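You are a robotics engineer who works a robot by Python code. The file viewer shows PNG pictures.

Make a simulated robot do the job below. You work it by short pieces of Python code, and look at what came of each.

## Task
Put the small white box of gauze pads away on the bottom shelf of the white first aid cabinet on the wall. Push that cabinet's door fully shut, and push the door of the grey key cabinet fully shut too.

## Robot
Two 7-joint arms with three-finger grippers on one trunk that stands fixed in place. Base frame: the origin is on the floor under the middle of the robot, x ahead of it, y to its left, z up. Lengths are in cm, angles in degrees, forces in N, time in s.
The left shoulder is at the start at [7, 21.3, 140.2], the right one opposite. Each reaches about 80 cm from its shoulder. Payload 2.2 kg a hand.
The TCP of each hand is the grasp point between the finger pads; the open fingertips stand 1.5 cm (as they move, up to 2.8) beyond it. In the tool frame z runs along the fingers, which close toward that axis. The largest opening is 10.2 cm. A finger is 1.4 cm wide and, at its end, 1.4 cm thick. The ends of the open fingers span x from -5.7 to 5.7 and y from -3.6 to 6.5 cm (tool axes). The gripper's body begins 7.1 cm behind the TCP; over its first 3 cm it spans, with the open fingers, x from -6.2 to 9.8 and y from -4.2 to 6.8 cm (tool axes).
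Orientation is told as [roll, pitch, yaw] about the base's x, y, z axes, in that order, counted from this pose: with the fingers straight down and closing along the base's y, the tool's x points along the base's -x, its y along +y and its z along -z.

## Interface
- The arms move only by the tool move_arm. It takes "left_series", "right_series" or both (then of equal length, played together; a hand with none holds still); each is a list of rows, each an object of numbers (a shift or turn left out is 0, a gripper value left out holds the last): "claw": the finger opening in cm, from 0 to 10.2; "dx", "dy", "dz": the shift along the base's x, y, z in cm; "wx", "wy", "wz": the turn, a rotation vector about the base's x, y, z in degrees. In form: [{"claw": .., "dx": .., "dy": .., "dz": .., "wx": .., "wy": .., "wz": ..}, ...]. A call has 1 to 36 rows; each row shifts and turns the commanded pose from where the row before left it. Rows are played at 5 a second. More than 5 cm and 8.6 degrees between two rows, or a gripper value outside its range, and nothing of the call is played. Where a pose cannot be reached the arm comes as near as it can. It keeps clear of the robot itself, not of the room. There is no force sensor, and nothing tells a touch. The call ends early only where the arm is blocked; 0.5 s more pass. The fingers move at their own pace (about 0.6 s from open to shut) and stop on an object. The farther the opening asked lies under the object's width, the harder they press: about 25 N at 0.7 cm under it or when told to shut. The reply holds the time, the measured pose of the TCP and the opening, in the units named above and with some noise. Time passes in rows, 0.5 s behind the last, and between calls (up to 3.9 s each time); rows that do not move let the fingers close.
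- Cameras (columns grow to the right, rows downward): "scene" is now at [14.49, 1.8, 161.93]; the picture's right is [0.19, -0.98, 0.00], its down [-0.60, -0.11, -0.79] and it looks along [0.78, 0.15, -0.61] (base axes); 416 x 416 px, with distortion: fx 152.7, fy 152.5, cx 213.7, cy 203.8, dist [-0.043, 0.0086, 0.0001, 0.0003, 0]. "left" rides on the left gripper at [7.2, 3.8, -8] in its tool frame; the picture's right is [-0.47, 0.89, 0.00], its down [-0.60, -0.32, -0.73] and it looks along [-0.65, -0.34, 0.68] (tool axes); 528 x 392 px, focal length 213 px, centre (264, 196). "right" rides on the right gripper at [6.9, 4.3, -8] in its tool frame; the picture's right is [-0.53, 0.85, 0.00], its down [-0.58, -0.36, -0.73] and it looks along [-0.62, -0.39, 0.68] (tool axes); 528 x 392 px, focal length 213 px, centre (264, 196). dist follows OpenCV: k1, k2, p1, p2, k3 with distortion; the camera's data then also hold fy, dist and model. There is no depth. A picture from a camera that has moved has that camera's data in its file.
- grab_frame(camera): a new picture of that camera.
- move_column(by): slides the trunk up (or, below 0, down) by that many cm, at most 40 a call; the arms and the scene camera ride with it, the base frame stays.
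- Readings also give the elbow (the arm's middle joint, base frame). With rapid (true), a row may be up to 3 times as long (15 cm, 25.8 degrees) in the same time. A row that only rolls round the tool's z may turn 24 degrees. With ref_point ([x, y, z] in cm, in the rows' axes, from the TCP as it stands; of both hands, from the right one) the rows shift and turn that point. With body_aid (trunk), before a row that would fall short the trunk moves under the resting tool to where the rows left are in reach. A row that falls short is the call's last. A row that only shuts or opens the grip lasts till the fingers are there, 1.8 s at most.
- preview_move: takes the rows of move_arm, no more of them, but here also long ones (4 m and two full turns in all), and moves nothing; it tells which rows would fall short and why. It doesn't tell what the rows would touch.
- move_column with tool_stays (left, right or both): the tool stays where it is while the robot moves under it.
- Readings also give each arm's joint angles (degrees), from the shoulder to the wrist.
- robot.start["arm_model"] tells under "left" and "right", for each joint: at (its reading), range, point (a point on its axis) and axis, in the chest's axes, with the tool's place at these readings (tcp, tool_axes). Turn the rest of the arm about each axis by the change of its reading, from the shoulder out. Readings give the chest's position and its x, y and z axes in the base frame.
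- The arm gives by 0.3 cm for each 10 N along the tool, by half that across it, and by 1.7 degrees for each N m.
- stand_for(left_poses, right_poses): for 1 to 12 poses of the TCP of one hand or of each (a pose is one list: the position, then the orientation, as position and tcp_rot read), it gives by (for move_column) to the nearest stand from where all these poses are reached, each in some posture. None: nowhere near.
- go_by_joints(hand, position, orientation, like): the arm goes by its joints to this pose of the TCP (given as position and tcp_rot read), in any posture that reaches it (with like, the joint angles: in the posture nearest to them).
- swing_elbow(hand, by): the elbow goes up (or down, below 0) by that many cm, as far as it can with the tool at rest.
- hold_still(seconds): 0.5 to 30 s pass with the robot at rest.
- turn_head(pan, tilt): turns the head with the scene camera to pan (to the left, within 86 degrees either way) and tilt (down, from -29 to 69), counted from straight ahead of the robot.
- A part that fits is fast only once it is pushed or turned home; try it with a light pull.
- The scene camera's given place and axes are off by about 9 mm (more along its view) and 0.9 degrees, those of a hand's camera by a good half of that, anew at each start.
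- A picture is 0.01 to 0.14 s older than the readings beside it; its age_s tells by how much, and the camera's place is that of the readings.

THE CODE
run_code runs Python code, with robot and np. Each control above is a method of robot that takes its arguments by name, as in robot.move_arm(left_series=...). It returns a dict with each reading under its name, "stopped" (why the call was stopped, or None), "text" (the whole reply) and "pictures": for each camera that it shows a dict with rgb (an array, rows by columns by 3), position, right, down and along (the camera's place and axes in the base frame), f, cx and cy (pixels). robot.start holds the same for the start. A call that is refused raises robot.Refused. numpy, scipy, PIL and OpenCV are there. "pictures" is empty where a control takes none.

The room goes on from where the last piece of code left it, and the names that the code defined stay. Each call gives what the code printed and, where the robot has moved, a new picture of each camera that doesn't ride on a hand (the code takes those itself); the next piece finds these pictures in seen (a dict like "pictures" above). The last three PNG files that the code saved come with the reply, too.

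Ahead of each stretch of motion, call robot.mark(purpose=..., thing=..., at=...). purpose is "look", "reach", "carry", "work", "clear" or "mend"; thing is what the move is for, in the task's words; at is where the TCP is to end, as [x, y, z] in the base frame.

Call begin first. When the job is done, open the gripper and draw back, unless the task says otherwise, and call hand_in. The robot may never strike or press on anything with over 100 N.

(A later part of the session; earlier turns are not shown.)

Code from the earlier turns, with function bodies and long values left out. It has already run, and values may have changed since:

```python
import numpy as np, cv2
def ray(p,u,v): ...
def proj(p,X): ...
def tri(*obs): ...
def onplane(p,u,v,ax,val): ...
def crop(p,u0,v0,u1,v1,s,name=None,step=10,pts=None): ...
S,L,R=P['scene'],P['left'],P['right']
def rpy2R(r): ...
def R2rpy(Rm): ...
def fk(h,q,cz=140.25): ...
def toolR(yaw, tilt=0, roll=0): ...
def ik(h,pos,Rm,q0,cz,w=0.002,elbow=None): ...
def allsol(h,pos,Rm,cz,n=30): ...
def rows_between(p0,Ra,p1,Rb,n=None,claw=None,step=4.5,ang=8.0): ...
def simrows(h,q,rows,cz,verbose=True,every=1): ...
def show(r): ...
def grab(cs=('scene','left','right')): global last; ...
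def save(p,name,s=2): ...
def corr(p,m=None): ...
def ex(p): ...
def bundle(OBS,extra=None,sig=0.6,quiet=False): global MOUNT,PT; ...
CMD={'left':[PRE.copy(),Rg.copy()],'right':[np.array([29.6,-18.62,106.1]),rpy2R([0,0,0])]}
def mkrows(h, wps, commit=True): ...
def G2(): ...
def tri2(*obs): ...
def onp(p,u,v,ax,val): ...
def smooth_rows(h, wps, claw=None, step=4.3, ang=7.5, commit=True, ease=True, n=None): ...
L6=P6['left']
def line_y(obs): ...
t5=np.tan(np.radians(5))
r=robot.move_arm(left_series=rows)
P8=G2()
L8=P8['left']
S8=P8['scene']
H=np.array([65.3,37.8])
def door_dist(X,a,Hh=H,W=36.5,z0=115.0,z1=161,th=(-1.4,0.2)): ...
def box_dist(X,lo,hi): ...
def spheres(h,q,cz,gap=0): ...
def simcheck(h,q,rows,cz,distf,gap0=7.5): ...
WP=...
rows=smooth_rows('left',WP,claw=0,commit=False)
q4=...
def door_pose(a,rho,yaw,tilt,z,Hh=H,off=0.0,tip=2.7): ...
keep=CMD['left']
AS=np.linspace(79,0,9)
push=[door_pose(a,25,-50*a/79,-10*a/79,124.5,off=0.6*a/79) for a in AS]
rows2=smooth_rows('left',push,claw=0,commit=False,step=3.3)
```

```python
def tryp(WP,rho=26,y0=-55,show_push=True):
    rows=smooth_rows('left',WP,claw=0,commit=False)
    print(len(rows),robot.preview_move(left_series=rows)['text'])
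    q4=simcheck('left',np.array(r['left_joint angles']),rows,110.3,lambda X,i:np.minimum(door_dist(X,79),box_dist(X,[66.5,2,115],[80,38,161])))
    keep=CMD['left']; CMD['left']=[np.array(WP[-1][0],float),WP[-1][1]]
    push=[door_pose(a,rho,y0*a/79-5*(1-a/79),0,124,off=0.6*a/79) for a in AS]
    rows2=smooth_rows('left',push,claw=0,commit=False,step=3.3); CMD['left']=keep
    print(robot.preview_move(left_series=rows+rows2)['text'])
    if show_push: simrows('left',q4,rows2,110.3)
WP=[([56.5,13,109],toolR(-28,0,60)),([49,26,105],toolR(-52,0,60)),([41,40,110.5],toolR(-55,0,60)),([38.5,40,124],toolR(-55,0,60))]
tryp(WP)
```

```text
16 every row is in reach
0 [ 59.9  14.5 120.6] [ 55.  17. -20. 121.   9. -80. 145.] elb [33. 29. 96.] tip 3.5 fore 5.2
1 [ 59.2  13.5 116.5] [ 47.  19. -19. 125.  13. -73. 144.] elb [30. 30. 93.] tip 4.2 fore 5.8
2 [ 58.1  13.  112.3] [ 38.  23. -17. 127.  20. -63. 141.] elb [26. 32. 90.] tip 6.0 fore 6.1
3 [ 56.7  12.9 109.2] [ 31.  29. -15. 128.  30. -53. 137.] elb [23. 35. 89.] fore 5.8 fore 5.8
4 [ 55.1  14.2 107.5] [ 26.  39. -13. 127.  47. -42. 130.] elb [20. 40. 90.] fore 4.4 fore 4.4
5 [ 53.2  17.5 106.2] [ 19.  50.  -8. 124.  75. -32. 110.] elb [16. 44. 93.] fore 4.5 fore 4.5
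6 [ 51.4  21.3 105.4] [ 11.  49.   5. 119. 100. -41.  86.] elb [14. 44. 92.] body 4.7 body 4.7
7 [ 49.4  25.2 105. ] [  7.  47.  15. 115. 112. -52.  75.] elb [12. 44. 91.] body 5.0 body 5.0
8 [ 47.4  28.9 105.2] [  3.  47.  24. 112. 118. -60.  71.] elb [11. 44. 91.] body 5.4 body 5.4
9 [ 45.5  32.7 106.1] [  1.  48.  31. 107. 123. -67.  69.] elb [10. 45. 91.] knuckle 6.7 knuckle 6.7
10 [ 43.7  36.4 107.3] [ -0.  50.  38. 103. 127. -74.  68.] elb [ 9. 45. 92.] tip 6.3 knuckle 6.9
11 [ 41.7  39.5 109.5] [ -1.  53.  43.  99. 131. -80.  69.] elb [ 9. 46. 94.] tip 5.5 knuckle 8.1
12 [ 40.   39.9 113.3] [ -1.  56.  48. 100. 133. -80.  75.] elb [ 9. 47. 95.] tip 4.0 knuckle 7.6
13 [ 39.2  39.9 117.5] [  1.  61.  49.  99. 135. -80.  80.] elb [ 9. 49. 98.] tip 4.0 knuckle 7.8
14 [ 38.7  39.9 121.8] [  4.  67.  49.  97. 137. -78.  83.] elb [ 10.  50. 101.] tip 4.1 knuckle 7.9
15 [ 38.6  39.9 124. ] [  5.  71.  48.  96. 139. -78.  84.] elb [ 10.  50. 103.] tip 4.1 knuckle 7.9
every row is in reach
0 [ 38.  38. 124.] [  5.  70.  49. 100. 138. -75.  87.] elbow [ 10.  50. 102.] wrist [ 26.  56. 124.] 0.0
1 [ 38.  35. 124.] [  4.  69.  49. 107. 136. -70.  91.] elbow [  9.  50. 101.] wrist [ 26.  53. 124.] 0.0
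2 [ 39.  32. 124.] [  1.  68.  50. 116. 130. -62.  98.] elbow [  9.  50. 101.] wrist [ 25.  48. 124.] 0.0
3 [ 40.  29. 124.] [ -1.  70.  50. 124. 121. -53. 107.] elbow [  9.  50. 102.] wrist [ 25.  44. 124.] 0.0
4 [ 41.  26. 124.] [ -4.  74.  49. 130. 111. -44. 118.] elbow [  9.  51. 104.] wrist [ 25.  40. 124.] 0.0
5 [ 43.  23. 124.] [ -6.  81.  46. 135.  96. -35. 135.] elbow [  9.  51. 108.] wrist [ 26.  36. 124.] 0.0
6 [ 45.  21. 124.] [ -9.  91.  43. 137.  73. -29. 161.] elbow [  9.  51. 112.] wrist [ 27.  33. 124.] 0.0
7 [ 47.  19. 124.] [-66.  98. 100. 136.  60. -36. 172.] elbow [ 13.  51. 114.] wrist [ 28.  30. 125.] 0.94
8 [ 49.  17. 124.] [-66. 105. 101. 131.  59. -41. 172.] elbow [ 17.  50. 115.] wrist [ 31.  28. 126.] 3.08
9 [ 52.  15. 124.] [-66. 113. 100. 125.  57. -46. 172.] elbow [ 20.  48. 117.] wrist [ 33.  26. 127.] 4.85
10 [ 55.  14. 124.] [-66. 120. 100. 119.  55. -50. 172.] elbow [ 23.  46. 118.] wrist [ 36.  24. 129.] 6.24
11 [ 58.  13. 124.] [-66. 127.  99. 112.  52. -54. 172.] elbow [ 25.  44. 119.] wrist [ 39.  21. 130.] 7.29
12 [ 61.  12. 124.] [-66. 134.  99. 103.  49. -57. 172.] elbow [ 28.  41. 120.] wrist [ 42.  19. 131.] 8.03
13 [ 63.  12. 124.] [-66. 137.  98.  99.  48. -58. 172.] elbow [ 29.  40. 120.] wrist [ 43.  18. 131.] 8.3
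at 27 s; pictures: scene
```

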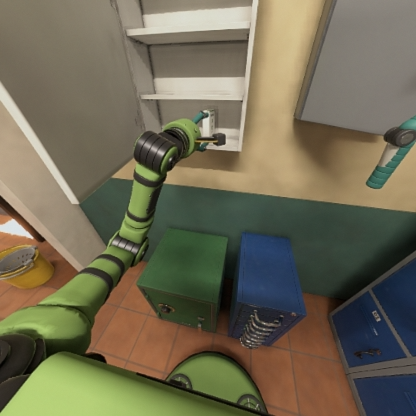

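```python
def door_pose(a,rho,yaw,tilt,z,roll=60,Hh=H,off=0.0,tip=2.7):
    d=np.array([-np.sin(np.radians(a)),-np.cos(np.radians(a))]); n=np.array([-np.cos(np.radians(a)),np.sin(np.radians(a))])
    Rm=toolR(yaw,tilt,roll); c=np.r_[Hh+rho*d+off*n,z]
    return c-Rm[:,2]*tip,Rm
WP=[([56.5,13,109],toolR(-28,0,65)),([49,26,105],toolR(-52,0,72)),([41.5,40,110.5],toolR(-58,0,80)),([39,40,124],toolR(-58,0,85))]
rows=smooth_rows('left',WP,claw=0,commit=False)
print(len(rows),robot.preview_move(left_series=rows)['text'])
q4=simcheck('left',np.array(r['left_joint angles']),rows,110.3,lambda X,i:np.minimum(door_dist(X,79),box_dist(X,[66.5,2,115],[80,38,161])))
for yend in (-25,-35):
    keep=CMD['left']; CMD['left']=[np.array(WP[-1][0],float),WP[-1][1]]
    push=[door_pose(a,26,yend+(-58-yend)*np.sin(np.pi/2*a/79),0,124,roll=85,off=0.6) for a in AS]
    rows2=smooth_rows('left',push,claw=0,commit=False,step=3.3); CMD['left']=keep
    print(robot.preview_move(left_series=rows+rows2)['text'])
    simrows('left',q4,rows2,110.3)
```

```text
16 every row is in reach
0 [ 59.9  14.5 120.6] [ 55.  17. -20. 121.   9. -80. 144.] elb [33. 29. 96.] tip 3.5 fore 5.2
1 [ 59.2  13.5 116.5] [ 47.  20. -19. 125.  13. -72. 143.] elb [30. 31. 93.] tip 4.2 fore 5.7
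2 [ 58.1  13.  112.4] [ 39.  25. -18. 127.  20. -63. 139.] elb [26. 33. 90.] fore 6.0 fore 6.0
3 [ 56.8  12.9 109.2] [ 32.  31. -17. 128.  29. -52. 134.] elb [23. 36. 89.] fore 5.8 fore 5.8
4 [ 55.1  14.1 107.5] [ 27.  41. -15. 127.  44. -41. 127.] elb [20. 40. 91.] fore 4.5 fore 4.5
5 [ 53.2  17.4 106.3] [ 21.  56. -13. 124.  72. -26. 108.] elb [16. 46. 95.] fore 4.4 fore 4.4
6 [ 51.4  21.2 105.4] [ 11.  53.   2. 120. 102. -35.  76.] elb [13. 45. 93.] body 4.7 body 4.7
7 [ 49.5  25.  105. ] [  6.  50.  14. 115. 114. -48.  63.] elb [12. 45. 92.] body 5.0 body 5.0
8 [ 47.6  28.8 105.2] [  2.  49.  22. 111. 121. -58.  56.] elb [10. 45. 92.] body 5.4 body 5.4
9 [ 45.8  32.6 106. ] [  1.  50.  29. 106. 126. -67.  52.] elb [10. 45. 92.] body 6.8 body 6.8
10 [ 44.   36.3 107.3] [  1.  52.  35. 100. 130. -75.  49.] elb [10. 46. 93.] tip 6.4 knuckle 7.0
11 [ 42.1  39.5 109.5] [  1.  55.  40.  95. 133. -81.  47.] elb [10. 47. 95.] tip 5.5 knuckle 8.1
12 [ 40.5  39.9 113.4] [  2.  58.  44.  96. 135. -82.  51.] elb [10. 48. 96.] tip 3.8 knuckle 7.5
13 [ 39.7  39.9 117.6] [  5.  63.  45.  96. 137. -82.  54.] elb [10. 49. 98.] tip 3.8 knuckle 7.6
14 [ 39.2  39.9 121.8] [  8.  69.  44.  94. 140. -80.  56.] elb [ 10.  50. 102.] tip 3.9 knuckle 7.7
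15 [ 39.1  39.9 124. ] [ 10.  72.  42.  92. 142. -80.  56.] elb [ 10.  50. 103.] tip 3.9 knuckle 7.7
every row is in reach
0 [ 39.  38. 124.] [  9.  71.  44.  96. 140. -78.  59.] elbow [ 10.  50. 103.] wrist [ 27.  56. 124.] 0.0
1 [ 38.  35. 124.] [  8.  69.  45. 104. 139. -73.  63.] elbow [ 10.  50. 102.] wrist [ 27.  53. 124.] 0.0
2 [ 39.  32. 124.] [  8.  70.  42. 109. 137. -67.  65.] elbow [ 10.  50. 102.] wrist [ 28.  50. 124.] 0.0
3 [ 40.  29. 124.] [  8.  72.  39. 114. 136. -59.  67.] elbow [ 10.  50. 103.] wrist [ 28.  47. 124.] 0.0
4 [ 41.  27. 124.] [  8.  75.  34. 118. 134. -50.  69.] elbow [ 10.  51. 105.] wrist [ 29.  44. 124.] 0.0
5 [ 43.  24. 124.] [  8.  81.  28. 121. 134. -40.  69.] elbow [ 10.  51. 108.] wrist [ 30.  41. 124.] 0.0
6 [ 45.  22. 124.] [  4.  92.  24. 123. 140. -26.  65.] elbow [  9.  51. 113.] wrist [ 31.  38. 124.] 0.0
7 [ 47.  19. 124.] [ -6. 101.  28. 124. 146. -14.  62.] elbow [ 10.  51. 117.] wrist [ 33.  35. 124.] 0.0
8 [ 49.  18. 124.] [-12. 110.  31. 124. 148.  -4.  63.] elbow [ 12.  49. 121.] wrist [ 34.  32. 124.] 0.0
9 [ 52.  16. 124.] [-16. 119.  31. 122. 150.   5.  65.] elbow [ 14.  47. 125.] wrist [ 36.  30. 124.] 0.0
10 [ 55.  15. 124.] [-19. 128.  31. 120. 154.  13.  66.] elbow [ 16.  44. 128.] wrist [ 38.  27. 124.] 0.0
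11 [ 58.  14. 124.] [-22. 136.  30. 116. 158.  19.  67.] elbow [ 18.  41. 130.] wrist [ 40.  25. 124.] 0.0
12 [ 61.  13. 124.] [-25. 144.  29. 112. 163.  24.  67.] elbow [ 20.  38. 132.] wrist [ 42.  23. 124.] 0.0
13 [ 62.  13. 124.] [-26. 147.  29. 109. 164.  25.  69.] elbow [ 21.  36. 133.] wrist [ 43.  22. 124.] 0.28
every row is in reach
0 [ 39.  38. 124.] [  9.  71.  44.  96. 140. -78.  59.] elbow [ 10.  50. 103.] wrist [ 27.  56. 124.] 0.0
1 [ 38.  35. 124.] [  8.  69.  45. 104. 139. -73.  63.] elbow [ 10.  50. 102.] wrist [ 27.  53. 124.] 0.0
2 [ 39.  32. 124.] [  8.  70.  42. 109. 137. -67.  65.] elbow [ 10.  50. 102.] wrist [ 28.  50. 124.] 0.0
3 [ 40.  29. 124.] [  8.  72.  38. 114. 136. -59.  66.] elbow [ 10.  50. 103.] wrist [ 28.  47. 124.] 0.0
4 [ 41.  27. 124.] [  8.  76.  33. 117. 136. -51.  67.] elbow [ 10.  51. 105.] wrist [ 30.  44. 124.] 0.0
5 [ 43.  24. 124.] [  9.  82.  26. 120. 138. -40.  66.] elbow [ 10.  51. 108.] wrist [ 31.  42. 124.] 0.0
6 [ 45.  22. 124.] [  4.  93.  23. 121. 150. -27.  56.] elbow [  9.  51. 113.] wrist [ 32.  39. 124.] 0.0
7 [ 47.  20. 124.] [ -9. 101.  31. 121. 160. -18.  48.] elbow [ 11.  50. 117.] wrist [ 34.  36. 124.] 0.0
8 [ 50.  18. 124.] [-20. 107.  39. 120. 164. -10.  45.] elbow [ 13.  49. 120.] wrist [ 35.  34. 124.] 0.0
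9 [ 52.  16. 124.] [-27. 113.  44. 118. 164.  -4.  46.] elbow [ 15.  48. 121.] wrist [ 37.  31. 124.] 0.0
10 [ 55.  15. 124.] [-32. 119.  47. 115. 164.   1.  47.] elbow [ 17.  47. 123.] wrist [ 39.  29. 124.] 0.0
11 [ 58.  14. 124.] [-36. 124.  48. 111. 164.   5.  49.] elbow [ 20.  45. 124.] wrist [ 42.  28. 124.] 0.0
12 [ 61.  13. 124.] [-39. 130.  49. 106. 164.   8.  51.] elbow [ 22.  43. 125.] wrist [ 44.  26. 124.] 0.0
13 [ 63.  13. 124.] [-40. 132.  48. 103. 164.   9.  52.] elbow [ 23.  42. 126.] wrist [ 45.  25. 124.] 0.0
at 27 s; pictures: scene
```

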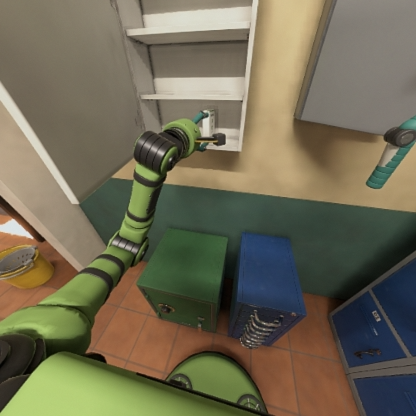

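```python
robot.mark(purpose='reach',thing='door of the white first aid cabinet',at=[39,40,124])
rows=smooth_rows('left',WP,claw=0)
r=robot.move_arm(left_series=rows); show(r)
P9=G2()
save(P9['scene'],'a.png',3);save(P9['left'],'b.png')
```

```text
{'stopped': None, 'clock': 30.8, 'left_position': [39.04, 39.91, 124.21], 'left_tcp_rot': [-89.9, 5.0, 31.7], 'left_finger_gap': 0.01, 'left_joint angles': [6.5, 74.0, 43.4, 91.9, 144.2, -78.2, 54.6], 'left_elbow': [9.55, 50.97, 104.2], 'right_position': [29.58, -18.58, 126.06], 'right_tcp_rot': [0.0, 0.0, 0.0], 'right_finger_gap': 9.95, 'right_joint angles': [160.7, 40.4, -107.1, 95.0, -33.1, 115.0, -120.4], 'right_elbow': [16.2, -38.87, 133.48], 'chest position': [-0.06, -0.01, 110.36]}
at 31 s; pictures: scene, a.png, b.png
```

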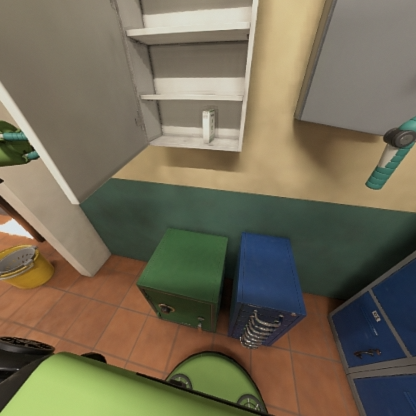

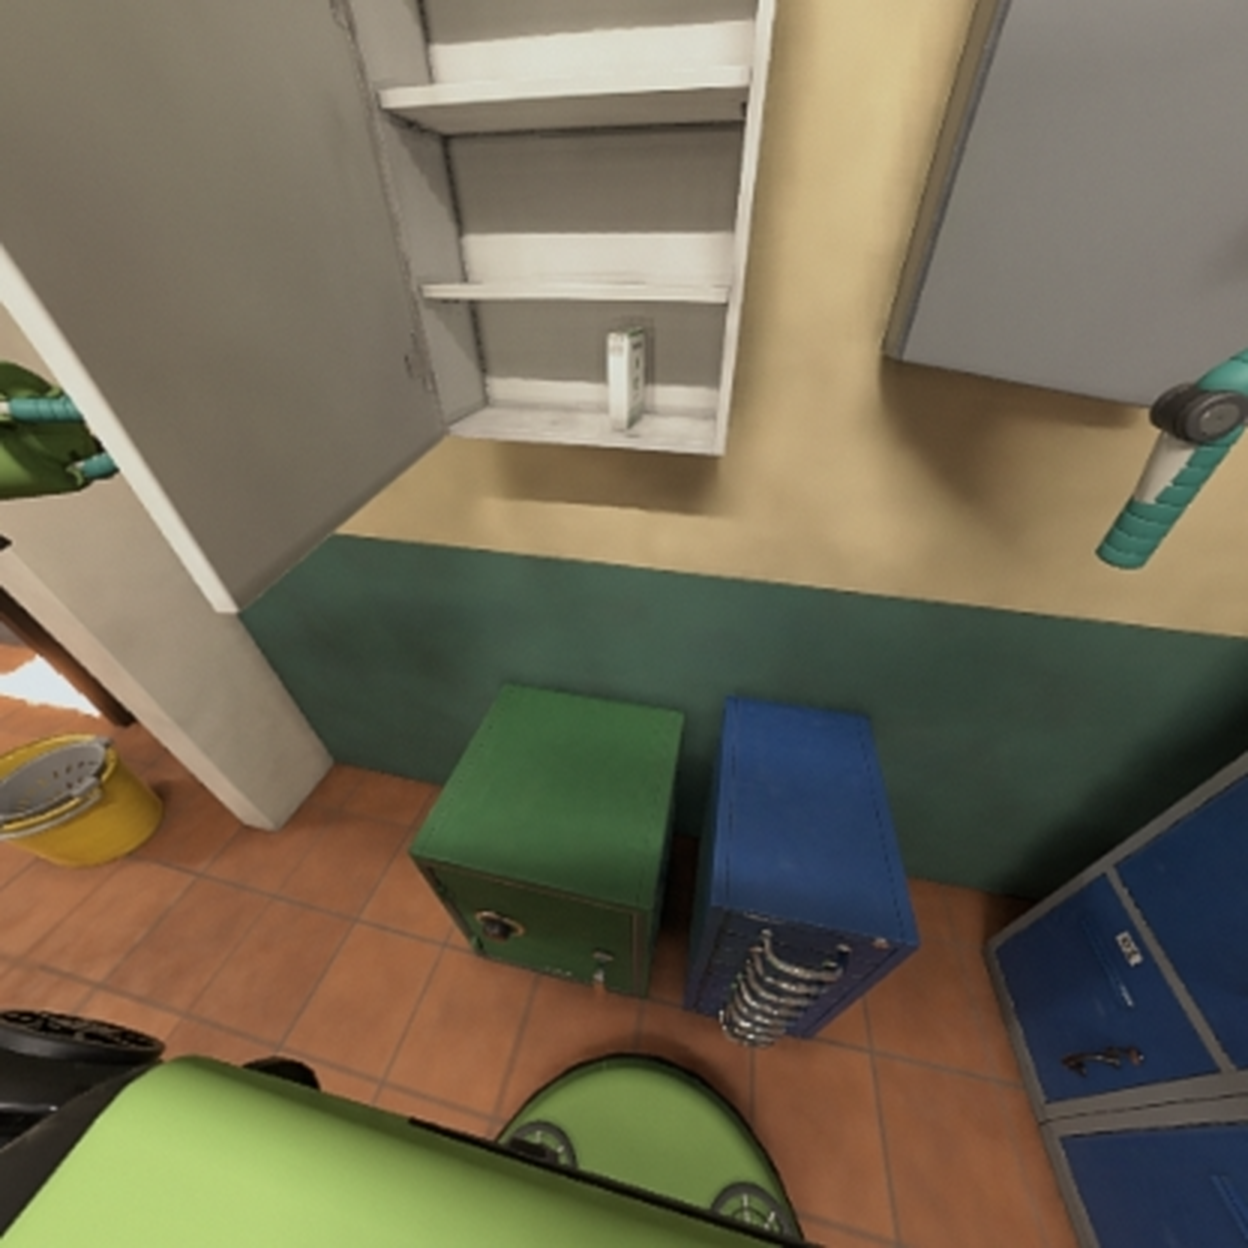

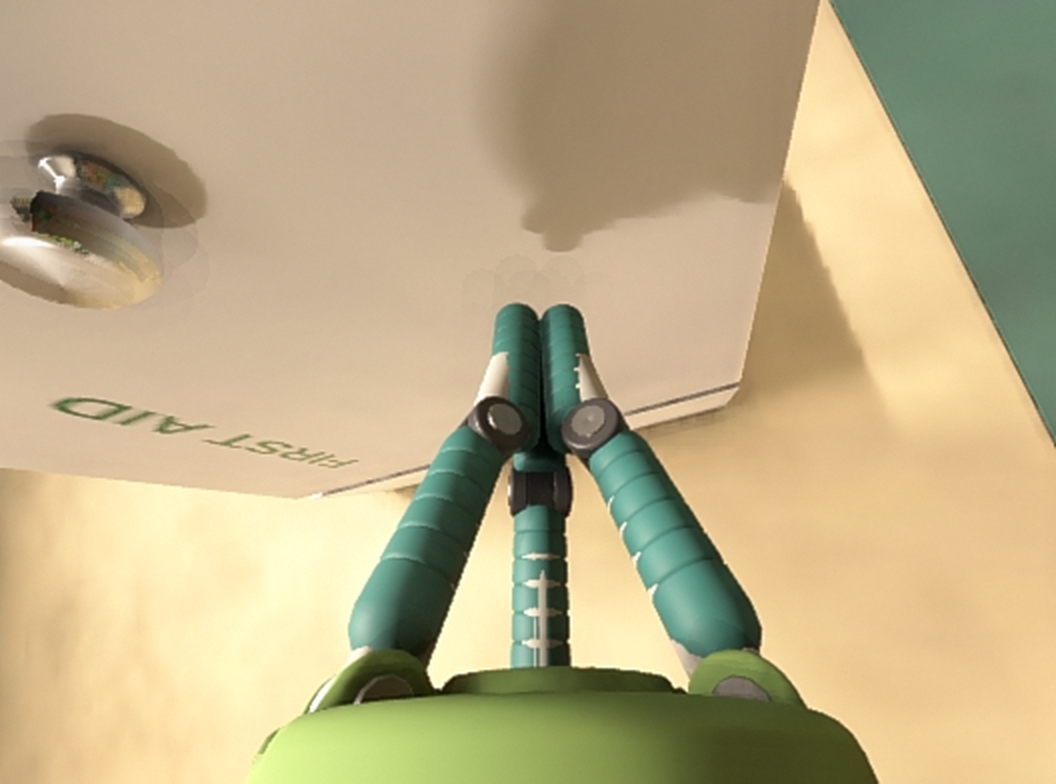

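```python
L9=P9['left']
def on_door(p,u,v,a,Hh,off=0):
    d=np.array([-np.sin(np.radians(a)),-np.cos(np.radians(a)),0]); n=np.array([-np.cos(np.radians(a)),np.sin(np.radians(a)),0])
    o,dd=ray(corr(p),u+.5,v+.5); t=((np.r_[Hh,0]-o)@n+off)/(dd@n); X=o+t*dd; return X.round(1),round((X-np.r_[Hh,0])@d,1)
print('knob base',on_door(L9,47,92,80,H))
print('bottom edge',onp(L9,411,2,2,115.2),onp(L9,390,96,2,115.2),onp(L9,370,190,2,115.2))
CMD['left']=[np.array(r['left_position']),rpy2R(r['left_tcp_rot'])]
for yend,rend in ((-15,105),(-5,110)):
    push=[door_pose(a,26,yend+(-58-yend)*np.sin(np.pi/2*a/79),0,124.2,roll=rend+(85-rend)*a/79,off=0.6,tip=2.6) for a in AS]
    rows2=smooth_rows('left',push,claw=0,commit=False,step=3.3)
    print(robot.preview_move(left_series=rows2)['text'])
    simrows('left',np.array(r['left_joint angles']),rows2,110.3)
```

```text
knob base (array([ 33.9,  32.3, 133.6]), np.float64(31.9))
bottom edge [ 38.24  33.24 115.2 ] [ 44.39  34.23 115.2 ] [ 64.69  37.77 115.2 ]
every row is in reach
0 [ 39.  38. 124.] [  6.  72.  45.  96. 143. -76.  57.] elbow [ 10.  51. 103.] wrist [ 27.  56. 124.] 0.0
1 [ 38.  35. 124.] [  5.  71.  46. 104. 140. -71.  62.] elbow [ 10.  50. 103.] wrist [ 27.  53. 124.] 0.0
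2 [ 39.  32. 124.] [  5.  71.  44. 110. 139. -65.  62.] elbow [ 10.  50. 103.] wrist [ 28.  50. 124.] 0.0
3 [ 40.  29. 124.] [  5.  73.  41. 114. 137. -57.  63.] elbow [ 10.  51. 104.] wrist [ 28.  47. 124.] 0.0
4 [ 42.  27. 124.] [  4.  77.  37. 119. 135. -48.  63.] elbow [ 10.  51. 105.] wrist [ 29.  44. 124.] 0.0
5 [ 43.  24. 124.] [  3.  83.  32. 122. 133. -37.  64.] elbow [ 10.  51. 108.] wrist [ 30.  41. 124.] 0.0
6 [ 45.  21. 124.] [  0.  92.  29. 125. 131. -24.  66.] elbow [ 10.  51. 113.] wrist [ 31.  37. 124.] 0.0
7 [ 47.  19. 124.] [ -2. 103.  25. 126. 128. -11.  71.] elbow [ 10.  50. 118.] wrist [ 32.  34. 124.] 0.0
8 [ 50.  17. 124.] [ -3. 118.  19. 127. 132.   6.  73.] elbow [ 10.  47. 125.] wrist [ 33.  31. 124.] 0.0
9 [ 52.  16. 124.] [ -6. 133.  16. 126. 140.  18.  72.] elbow [ 12.  43. 131.] wrist [ 35.  28. 124.] 0.0
10 [ 55.  14. 124.] [ -9. 146.  16. 123. 149.  27.  70.] elbow [ 14.  38. 135.] wrist [ 36.  25. 124.] 0.0
11 [ 58.  13. 124.] [-16. 147.  22. 119. 164.  29.  55.] elbow [ 17.  37. 134.] wrist [ 38.  23. 124.] 0.83
12 [ 61.  13. 124.] [-23. 147.  25. 114. 164.  31.  51.] elbow [ 19.  37. 133.] wrist [ 41.  23. 123.] 3.46
13 [ 62.  12. 124.] [-26. 147.  26. 111. 164.  32.  49.] elbow [ 21.  37. 133.] wrist [ 43.  23. 122.] 4.73
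every row is in reach
0 [ 39.  38. 124.] [  6.  72.  45.  96. 143. -76.  57.] elbow [ 10.  51. 103.] wrist [ 27.  56. 124.] 0.0
1 [ 38.  35. 124.] [  5.  71.  46. 104. 140. -71.  62.] elbow [ 10.  50. 103.] wrist [ 27.  53. 124.] 0.0
2 [ 39.  32. 124.] [  5.  71.  44. 110. 139. -65.  62.] elbow [ 10.  50. 103.] wrist [ 28.  50. 124.] 0.0
3 [ 40.  29. 124.] [  4.  73.  41. 115. 136. -57.  62.] elbow [ 10.  51. 104.] wrist [ 28.  47. 124.] 0.0
4 [ 42.  26. 124.] [  4.  77.  37. 120. 133. -47.  64.] elbow [ 10.  51. 105.] wrist [ 29.  43. 124.] 0.0
5 [ 43.  24. 124.] [  2.  83.  34. 124. 128. -36.  67.] elbow [ 10.  51. 108.] wrist [ 29.  40. 124.] 0.0
6 [ 45.  21. 124.] [ -0.  92.  31. 127. 121. -23.  74.] elbow [ 10.  51. 113.] wrist [ 30.  36. 124.] 0.0
7 [ 47.  19. 124.] [ -0. 105.  24. 129.  92.  -9. 105.] elbow [ 10.  50. 119.] wrist [ 31.  33. 124.] 0.0
8 [ 50.  17. 124.] [-25. 107.  50. 130.  49. -19. 147.] elbow [ 13.  49. 119.] wrist [ 32.  29. 124.] 0.0
9 [ 52.  15. 124.] [-35. 114.  59. 129.  33. -30. 161.] elbow [ 17.  48. 121.] wrist [ 34.  25. 124.] 0.0
10 [ 55.  14. 124.] [-40. 123.  62. 126.  27. -40. 168.] elbow [ 20.  45. 124.] wrist [ 35.  22. 124.] 0.0
11 [ 58.  13. 124.] [-42. 131.  62. 121.  26. -49. 171.] elbow [ 23.  42. 126.] wrist [ 37.  18. 124.] 0.0
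12 [ 61.  12. 124.] [-44. 139.  62. 115.  26. -55. 172.] elbow [ 25.  39. 127.] wrist [ 40.  15. 124.] 0.0
13 [ 62.  12. 124.] [-45. 143.  62. 111.  27. -58. 172.] elbow [ 26.  37. 128.] wrist [ 41.  14. 124.] 0.0
at 31 s; pictures: scene
```

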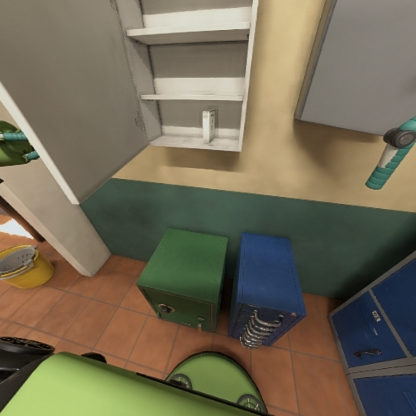

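```python
for yend,rend,tl,zz in ((-20,85,15,127),(-20,85,22,126)):
    push=[door_pose(a,26,yend+(-58-yend)*np.sin(np.pi/2*a/79),tl*min(1,(79-a)/35),124.2+(zz-124.2)*0,roll=rend,off=0.6,tip=2.6) for a in AS]
    rows2=smooth_rows('left',push,claw=0,commit=False,step=3.3)
    print(robot.preview_move(left_series=rows2)['text'])
    simrows('left',np.array(r['left_joint angles']),rows2,110.3)
```

```text
every row is in reach
0 [ 39.  38. 124.] [  6.  72.  45.  96. 143. -76.  57.] elbow [ 10.  51. 103.] wrist [ 27.  56. 124.] 0.0
1 [ 38.  35. 124.] [  5.  71.  46. 104. 140. -71.  62.] elbow [ 10.  50. 103.] wrist [ 27.  53. 124.] 0.0
2 [ 39.  32. 124.] [  4.  74.  44. 108. 139. -66.  64.] elbow [ 10.  51. 104.] wrist [ 28.  50. 125.] 0.0
3 [ 40.  29. 124.] [  4.  79.  41. 112. 139. -61.  67.] elbow [  9.  51. 107.] wrist [ 28.  47. 127.] 0.0
4 [ 42.  27. 125.] [  2.  86.  38. 114. 138. -54.  69.] elbow [  9.  51. 110.] wrist [ 29.  44. 128.] 0.0
5 [ 43.  24. 125.] [ -0.  94.  37. 116. 138. -46.  72.] elbow [  9.  51. 114.] wrist [ 30.  40. 129.] 0.0
6 [ 45.  21. 125.] [ -3. 103.  36. 117. 138. -38.  75.] elbow [ 10.  50. 118.] wrist [ 32.  37. 130.] 0.0
7 [ 47.  19. 125.] [ -6. 111.  35. 117. 137. -30.  80.] elbow [ 11.  49. 122.] wrist [ 33.  34. 130.] 0.0
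8 [ 50.  17. 125.] [ -7. 119.  32. 117. 135. -21.  87.] elbow [ 11.  47. 126.] wrist [ 34.  31. 130.] 0.0
9 [ 52.  16. 125.] [ -8. 130.  28. 115. 134. -12.  93.] elbow [ 12.  43. 130.] wrist [ 36.  28. 130.] 0.0
10 [ 55.  14. 125.] [ -9. 142.  24. 113. 137.  -3.  98.] elbow [ 13.  39. 134.] wrist [ 38.  25. 130.] 0.0
11 [ 58.  13. 125.] [-21. 138.  39. 109.  77. -16. 155.] elbow [ 17.  40. 132.] wrist [ 40.  23. 130.] 0.01
12 [ 61.  13. 125.] [-26. 142.  43. 104.  68. -21. 165.] elbow [ 20.  38. 132.] wrist [ 42.  21. 130.] 0.0
13 [ 62.  12. 125.] [-29. 145.  44. 101.  66. -23. 168.] elbow [ 21.  37. 132.] wrist [ 43.  19. 130.] 0.0
every row is in reach
0 [ 39.  38. 124.] [  6.  72.  45.  96. 143. -76.  57.] elbow [ 10.  51. 103.] wrist [ 27.  56. 124.] 0.0
1 [ 38.  35. 124.] [  5.  71.  46. 104. 140. -71.  62.] elbow [ 10.  50. 103.] wrist [ 27.  53. 124.] 0.0
2 [ 39.  32. 124.] [  4.  75.  44. 108. 139. -67.  65.] elbow [  9.  51. 105.] wrist [ 28.  50. 126.] 0.0
3 [ 40.  29. 125.] [  3.  82.  41. 110. 139. -62.  67.] elbow [  9.  51. 108.] wrist [ 29.  47. 128.] 0.0
4 [ 42.  27. 125.] [  2.  90.  39. 112. 139. -56.  69.] elbow [  9.  51. 112.] wrist [ 30.  43. 130.] 0.0
5 [ 43.  24. 125.] [ -1.  99.  38. 113. 140. -50.  72.] elbow [  9.  51. 117.] wrist [ 31.  40. 131.] 0.0
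6 [ 45.  21. 125.] [ -4. 108.  38. 113. 140. -44.  76.] elbow [ 10.  49. 121.] wrist [ 32.  37. 133.] 0.0
7 [ 47.  19. 125.] [ -7. 116.  37. 112. 139. -38.  81.] elbow [ 11.  48. 125.] wrist [ 34.  33. 133.] 0.0
8 [ 50.  17. 125.] [ -9. 123.  36. 112. 138. -30.  87.] elbow [ 12.  46. 128.] wrist [ 35.  31. 133.] 0.0
9 [ 52.  16. 125.] [-10. 132.  33. 110. 136. -23.  93.] elbow [ 13.  43. 131.] wrist [ 37.  28. 133.] 0.0
10 [ 55.  14. 125.] [-11. 141.  30. 107. 136. -17.  99.] elbow [ 14.  39. 134.] wrist [ 38.  25. 133.] 0.0
11 [ 58.  13. 125.] [-15. 147.  31. 103. 123. -15. 117.] elbow [ 16.  36. 135.] wrist [ 40.  22. 133.] 0.0
12 [ 61.  13. 125.] [-24. 147.  41.  98. 100. -23. 139.] elbow [ 20.  36. 133.] wrist [ 43.  20. 133.] 0.0
13 [ 63.  12. 125.] [-29. 147.  46.  95.  92. -28. 144.] elbow [ 22.  36. 132.] wrist [ 44.  19. 133.] 0.0
at 31 s; pictures: scene
```

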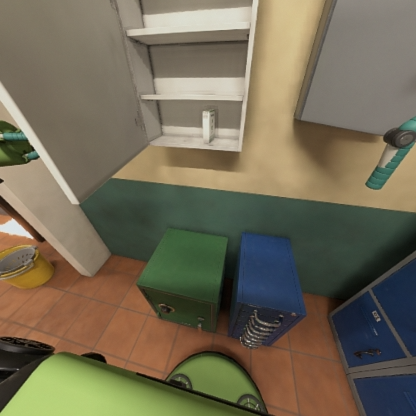

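```python
AS=np.r_[np.linspace(79,10,8),1.0]
push=[door_pose(a,26.5,-20+(-58+20)*np.sin(np.pi/2*a/79),10*min(1,(79-a)/35),124.2,roll=95+(85-95)*a/79,off=0.5,tip=2.6) for a in AS]
rows2=smooth_rows('left',push,claw=0,commit=False,step=2.8)
# slow ending
lastrow=rows2.pop(); rows2+=[{k:(v*f if k!='claw' else v) for k,v in lastrow.items()} for f in (.6,.4)]
pv=robot.preview_move(left_series=rows2+[{'dx':2}])['text']; print(len(rows2),pv,push[-1][0])
if pv.startswith('every'):
    robot.mark(purpose='work',thing='door of the white first aid cabinet',at=[62.8,11.7,124.6])
    r=robot.move_arm(left_series=rows2); show(r); CMD['left']=list(push[-1])
    P10=G2()
    save(P10['scene'],'a.png',3);save(P10['left'],'b.png');save(P10['right'],'c.png')
```

```text
17 every row is in reach [ 61.94326099  12.22015535 124.65148526]
{'stopped': None, 'clock': 35.6, 'left_position': [61.73, 12.24, 124.55], 'left_tcp_rot': [-80.2, -4.9, 68.4], 'left_finger_gap': 0.01, 'left_joint angles': [81.3, 35.0, -40.6, 105.9, 43.4, -70.3, 119.9], 'left_elbow': [32.66, 37.61, 108.42], 'right_position': [29.39, -18.59, 126.07], 'right_tcp_rot': [0.0, -0.1, 0.0], 'right_finger_gap': 9.95, 'right_joint angles': [160.8, 40.2, -107.1, 94.6, -33.1, 115.3, -120.5], 'right_elbow': [15.95, -38.57, 133.21], 'chest position': [-0.2, 0.15, 110.26]}
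at 36 s; pictures: scene, a.png, b.png, c.png
```

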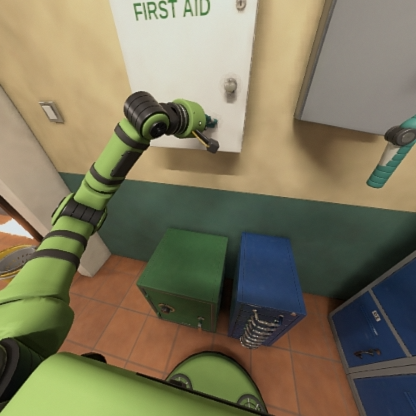

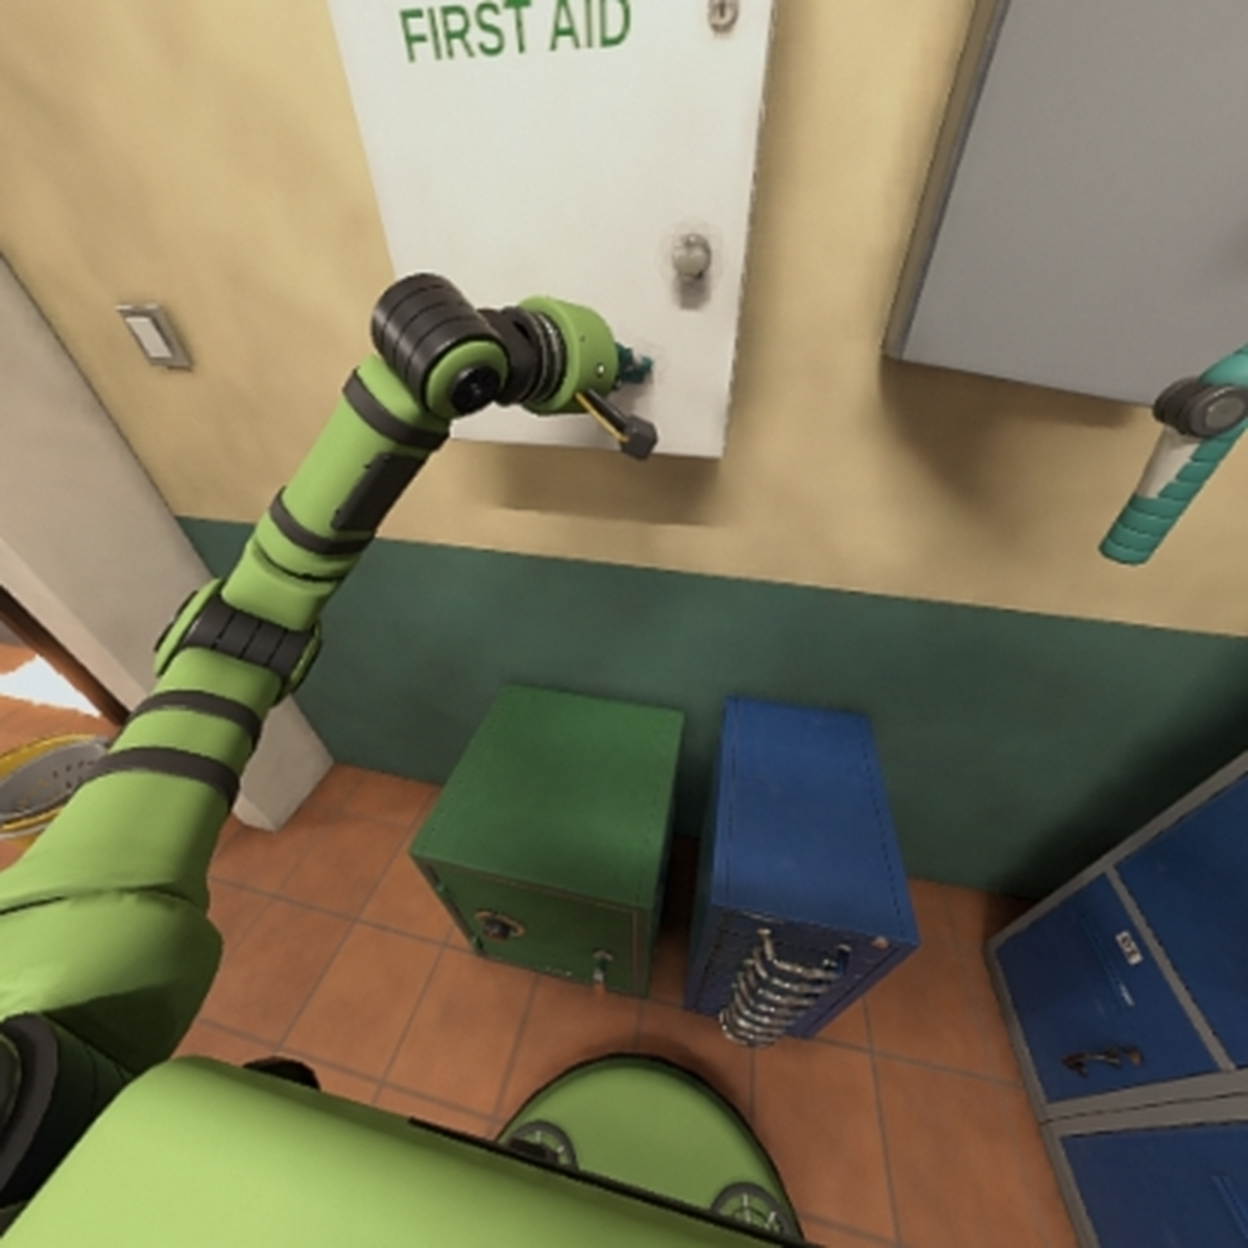

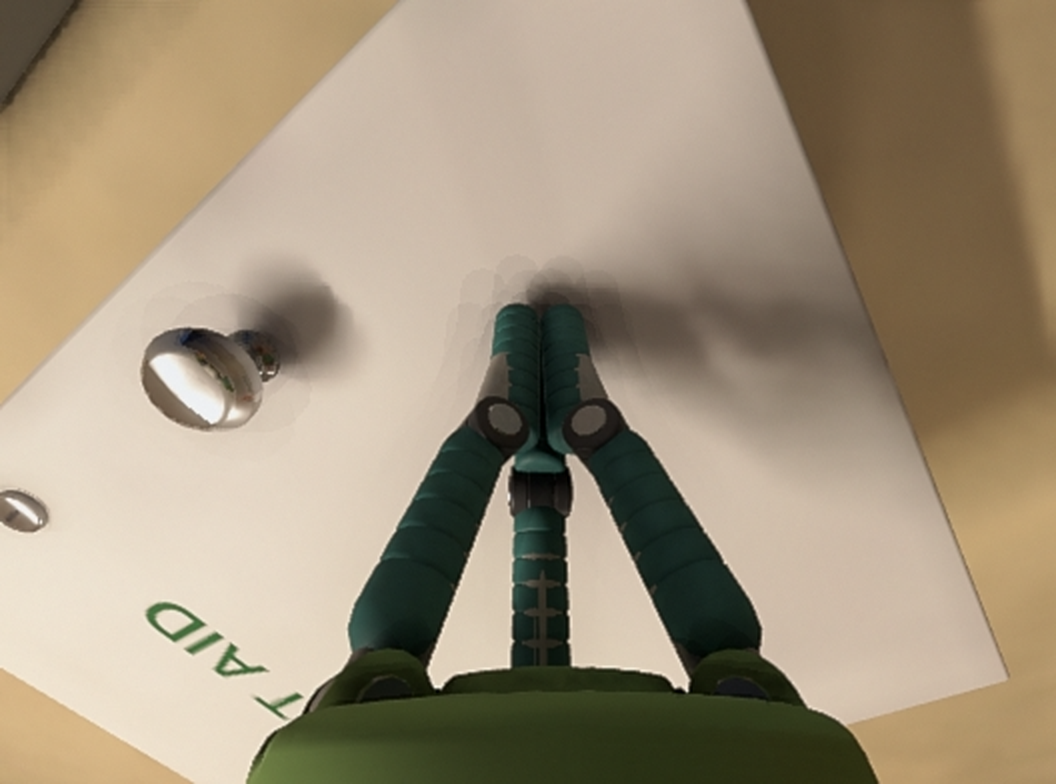

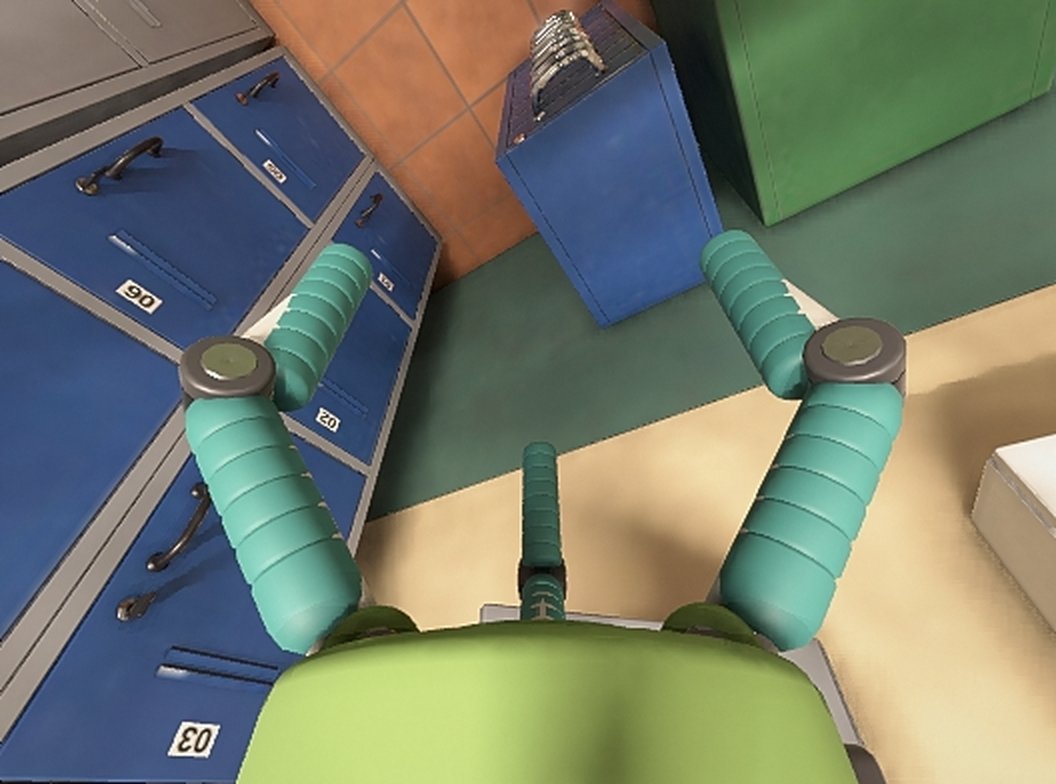

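```python
L10,R10,S10=P10['left'],P10['right'],P10['scene']
crop(P9['right'],470,205,528,295,10,'a.png');crop(R10,470,205,528,295,10,'b.png')
crop(S10,200,0,270,165,6,'c.png')
print('door bottom edge',[onp(L10,u,v,2,115.2).tolist() for u,v in [(374,1),(430,150),(504,339)]])
print('door free edge',[onp(L10,u,v,1,2.1).tolist() for u,v in [(199,1),(100,101),(1,201)]])
print('corner',tri2((S10,240.3,152),(R10,499,223.5)), onp(R10,499,223.5,2,115.2))
```

```text
door bottom edge [[65.03, 7.49, 115.2], [65.21, 16.67, 115.2], [65.15, 38.72, 115.2]]
door free edge [[65.33, 2.1, 122.57], [65.31, 2.1, 131.26], [65.28, 2.1, 144.48]]
corner (array([ 63.45,   2.02, 115.66]), [[-0.0, -0.0], [-0.1, -0.1]]) [ 64.5    2.42 115.2 ]
at 36 s; pictures: a.png, b.png, c.png
```

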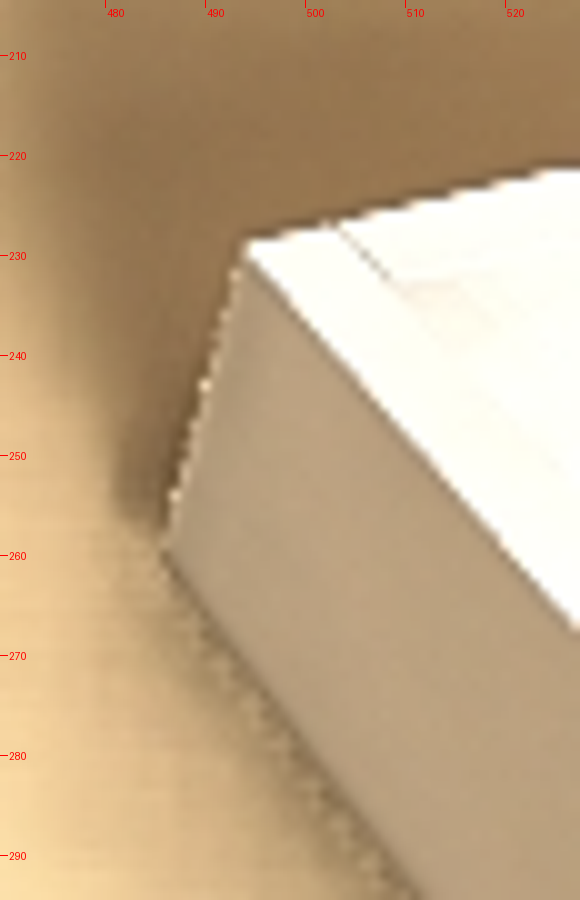

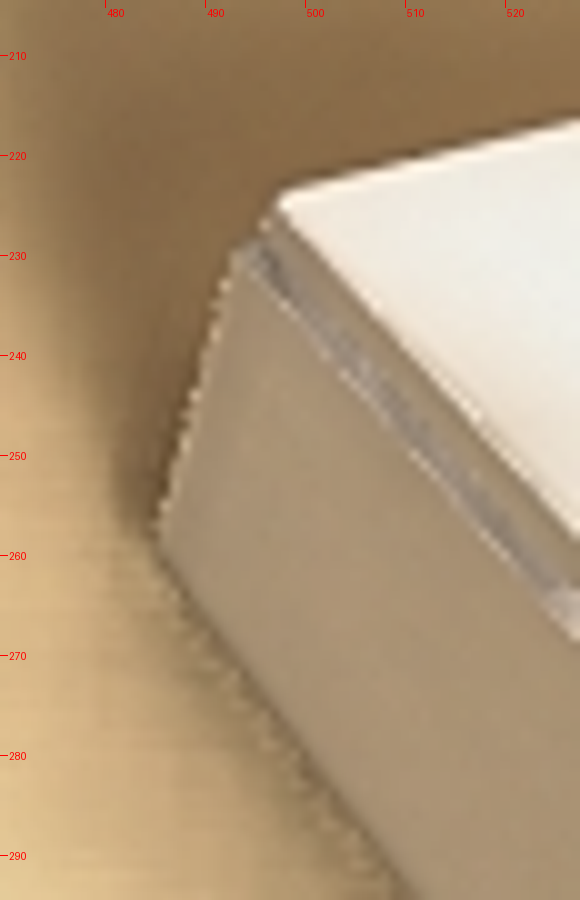

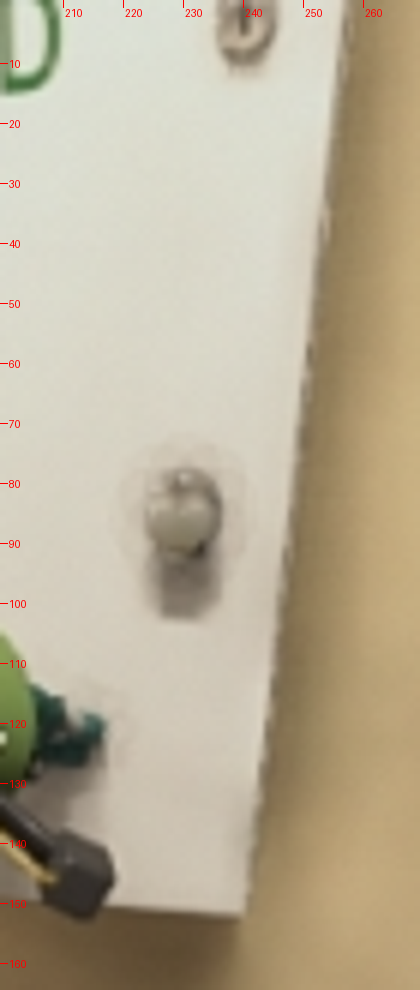

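```python
robot.mark(purpose='work',thing='door of the white first aid cabinet',at=[63.0,12.2,124.6])
r=robot.move_arm(left_series=[{'dx':.6},{'dx':.45},{'dx':.25}]); show(r)
P11=G2(); L11,R11=P11['left'],P11['right']
crop(R11,470,205,528,295,10,'b.png'); save(L11,'a.png')
```

```text
{'stopped': None, 'clock': 36.5, 'left_position': [61.76, 12.25, 124.57], 'left_tcp_rot': [-79.8, -4.8, 68.2], 'left_finger_gap': 0.01, 'left_joint angles': [81.3, 34.5, -40.8, 104.5, 43.7, -69.9, 119.2], 'left_elbow': [32.85, 37.07, 108.42], 'right_position': [28.8, -18.51, 126.22], 'right_tcp_rot': [0.0, -0.4, 0.0], 'right_finger_gap': 9.95, 'right_joint angles': [160.8, 40.2, -107.1, 94.5, -33.1, 115.3, -120.5], 'right_elbow': [15.95, -38.57, 133.21], 'chest position': [-0.56, 0.16, 110.17]}
at 37 s; pictures: scene, b.png, a.png
```

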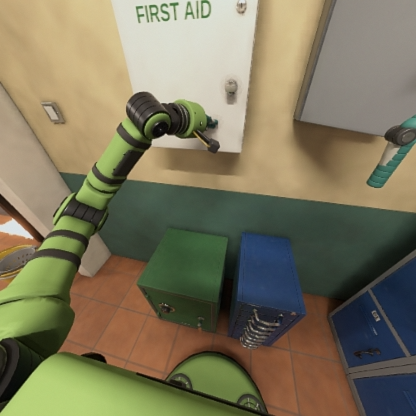

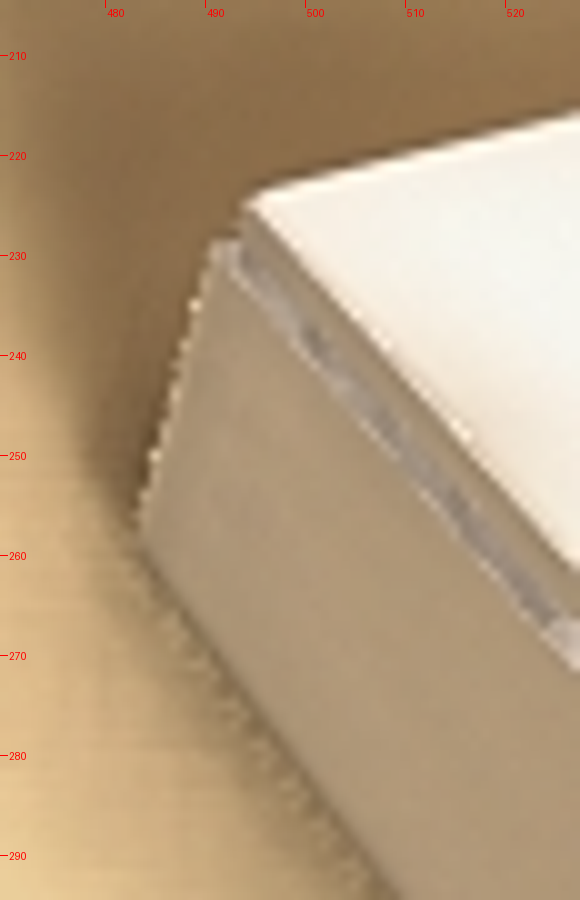

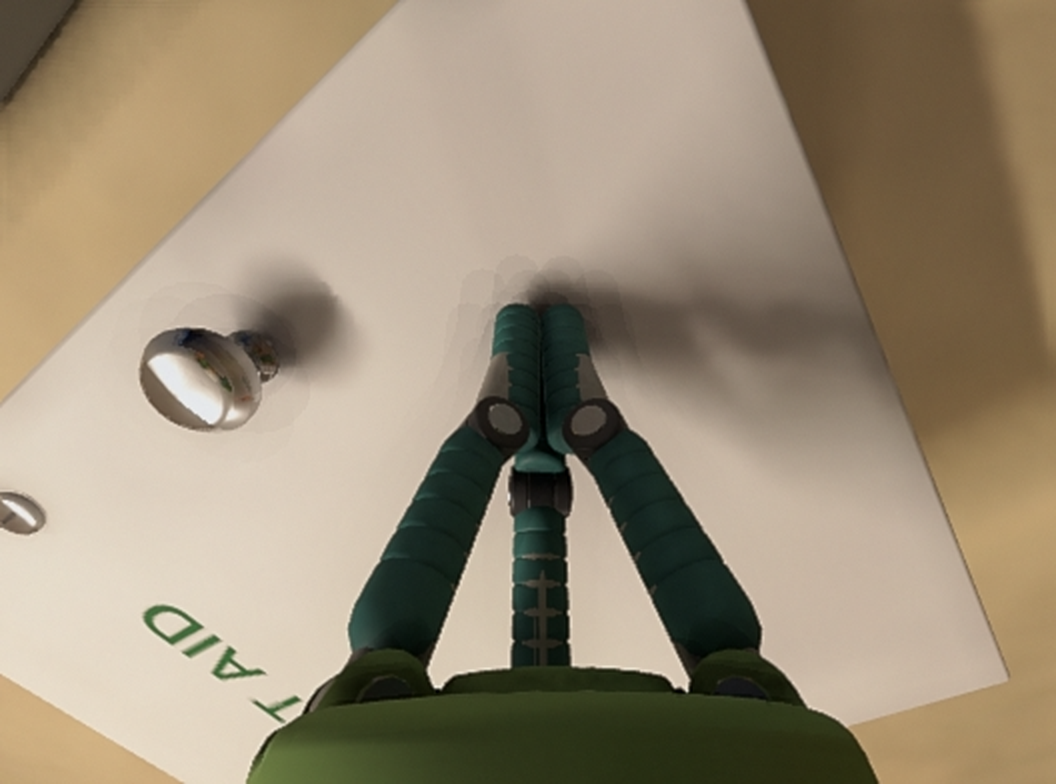

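```python
for nm,(u,v) in {'cab corner':(490.7,228.7),'door outer':(493.8,224),'door inner':(493.3,228.3),'cab back':(483.2,258.5)}.items(): print(nm,[onp(R11,u,v,2,z).tolist() for z in(115.2,)],onp(R11,u,v,1,2.0))
def edge_pts(p,a,b,n=14,w=5):
    g=cv2.GaussianBlur(p['rgb'].astype(np.float32),(0,0),0.8); a=np.array(a,float);b=np.array(b,float); t=(b-a)/np.linalg.norm(b-a); nn=np.array([-t[1],t[0]]); out=[]
    for s in np.linspace(0,1,n):
        c=a+(b-a)*s; ss=np.arange(-w,w+.01,.25); XY=c+ss[:,None]*nn
        prof=cv2.remap(g,XY[:,0].astype(np.float32)[None],XY[:,1].astype(np.float32)[None],cv2.INTER_CUBIC,borderMode=cv2.BORDER_REPLICATE)[0]
        gr=np.linalg.norm(prof[4:]-prof[:-4],axis=1); k=gr.argmax(); out.append(c+ss[k+2]*nn)
    return np.array(out)
def plane_n(p,pts):
    D=np.array([ray(corr(p),u+.5,v+.5)[1] for u,v in pts]); return np.linalg.svd(D)[2][-1]
eb=edge_pts(L11,(375,5),(500,330)); et=edge_pts(L11,(4,336),(90,388)); ef=edge_pts(L11,(194,5),(6,197)); eh=edge_pts(L11,(430,360),(498,341))
nb,nt,nf,nh=[plane_n(L11,e) for e in(eb,et,ef,eh)]
dh=np.cross(nb,nt);dh/=np.linalg.norm(dh)*np.sign(dh[1]); dv=np.cross(nf,nh);dv/=np.linalg.norm(dv)*np.sign(dv[2])
print('horizontal dir',dh.round(4),np.degrees(np.arctan2(dh[0],dh[1])),'vertical',dv.round(4))
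# the open cabinet's front, seen earlier by the same camera
n1=plane_n(L8,edge_pts(L8,(411,5),(366,130))); n2=plane_n(L8,edge_pts(L8,(4,150),(100,258),w=4))
d2=np.cross(n1,n2);d2/=np.linalg.norm(d2)*np.sign(d2[1]);print('carcass dir',d2.round(4),np.degrees(np.arctan2(d2[0],d2[1])))
crop(L11,0,0,528,392,2,'a.png',step=50,pts=np.r_[eb,et,ef,eh])
```

```text
cab corner [[66.01, 1.84, 115.2]] [ 66.48   2.   114.99]
door outer [[64.59, 2.09, 115.2]] [ 64.34   2.   115.31]
door inner [[66.09, 2.18, 115.2]] [ 65.58   2.   115.42]
cab back [[78.59, 1.86, 115.2]] [ 79.12   2.   115.02]
horizontal dir [-2.e-04  1.e+00  6.e-04] -0.011596649527614944 vertical [0.0015 0.0064 1.    ]
carcass dir [-1.e-04  1.e+00  3.e-04] -0.004036365076697029
at 37 s; pictures: a.png
```

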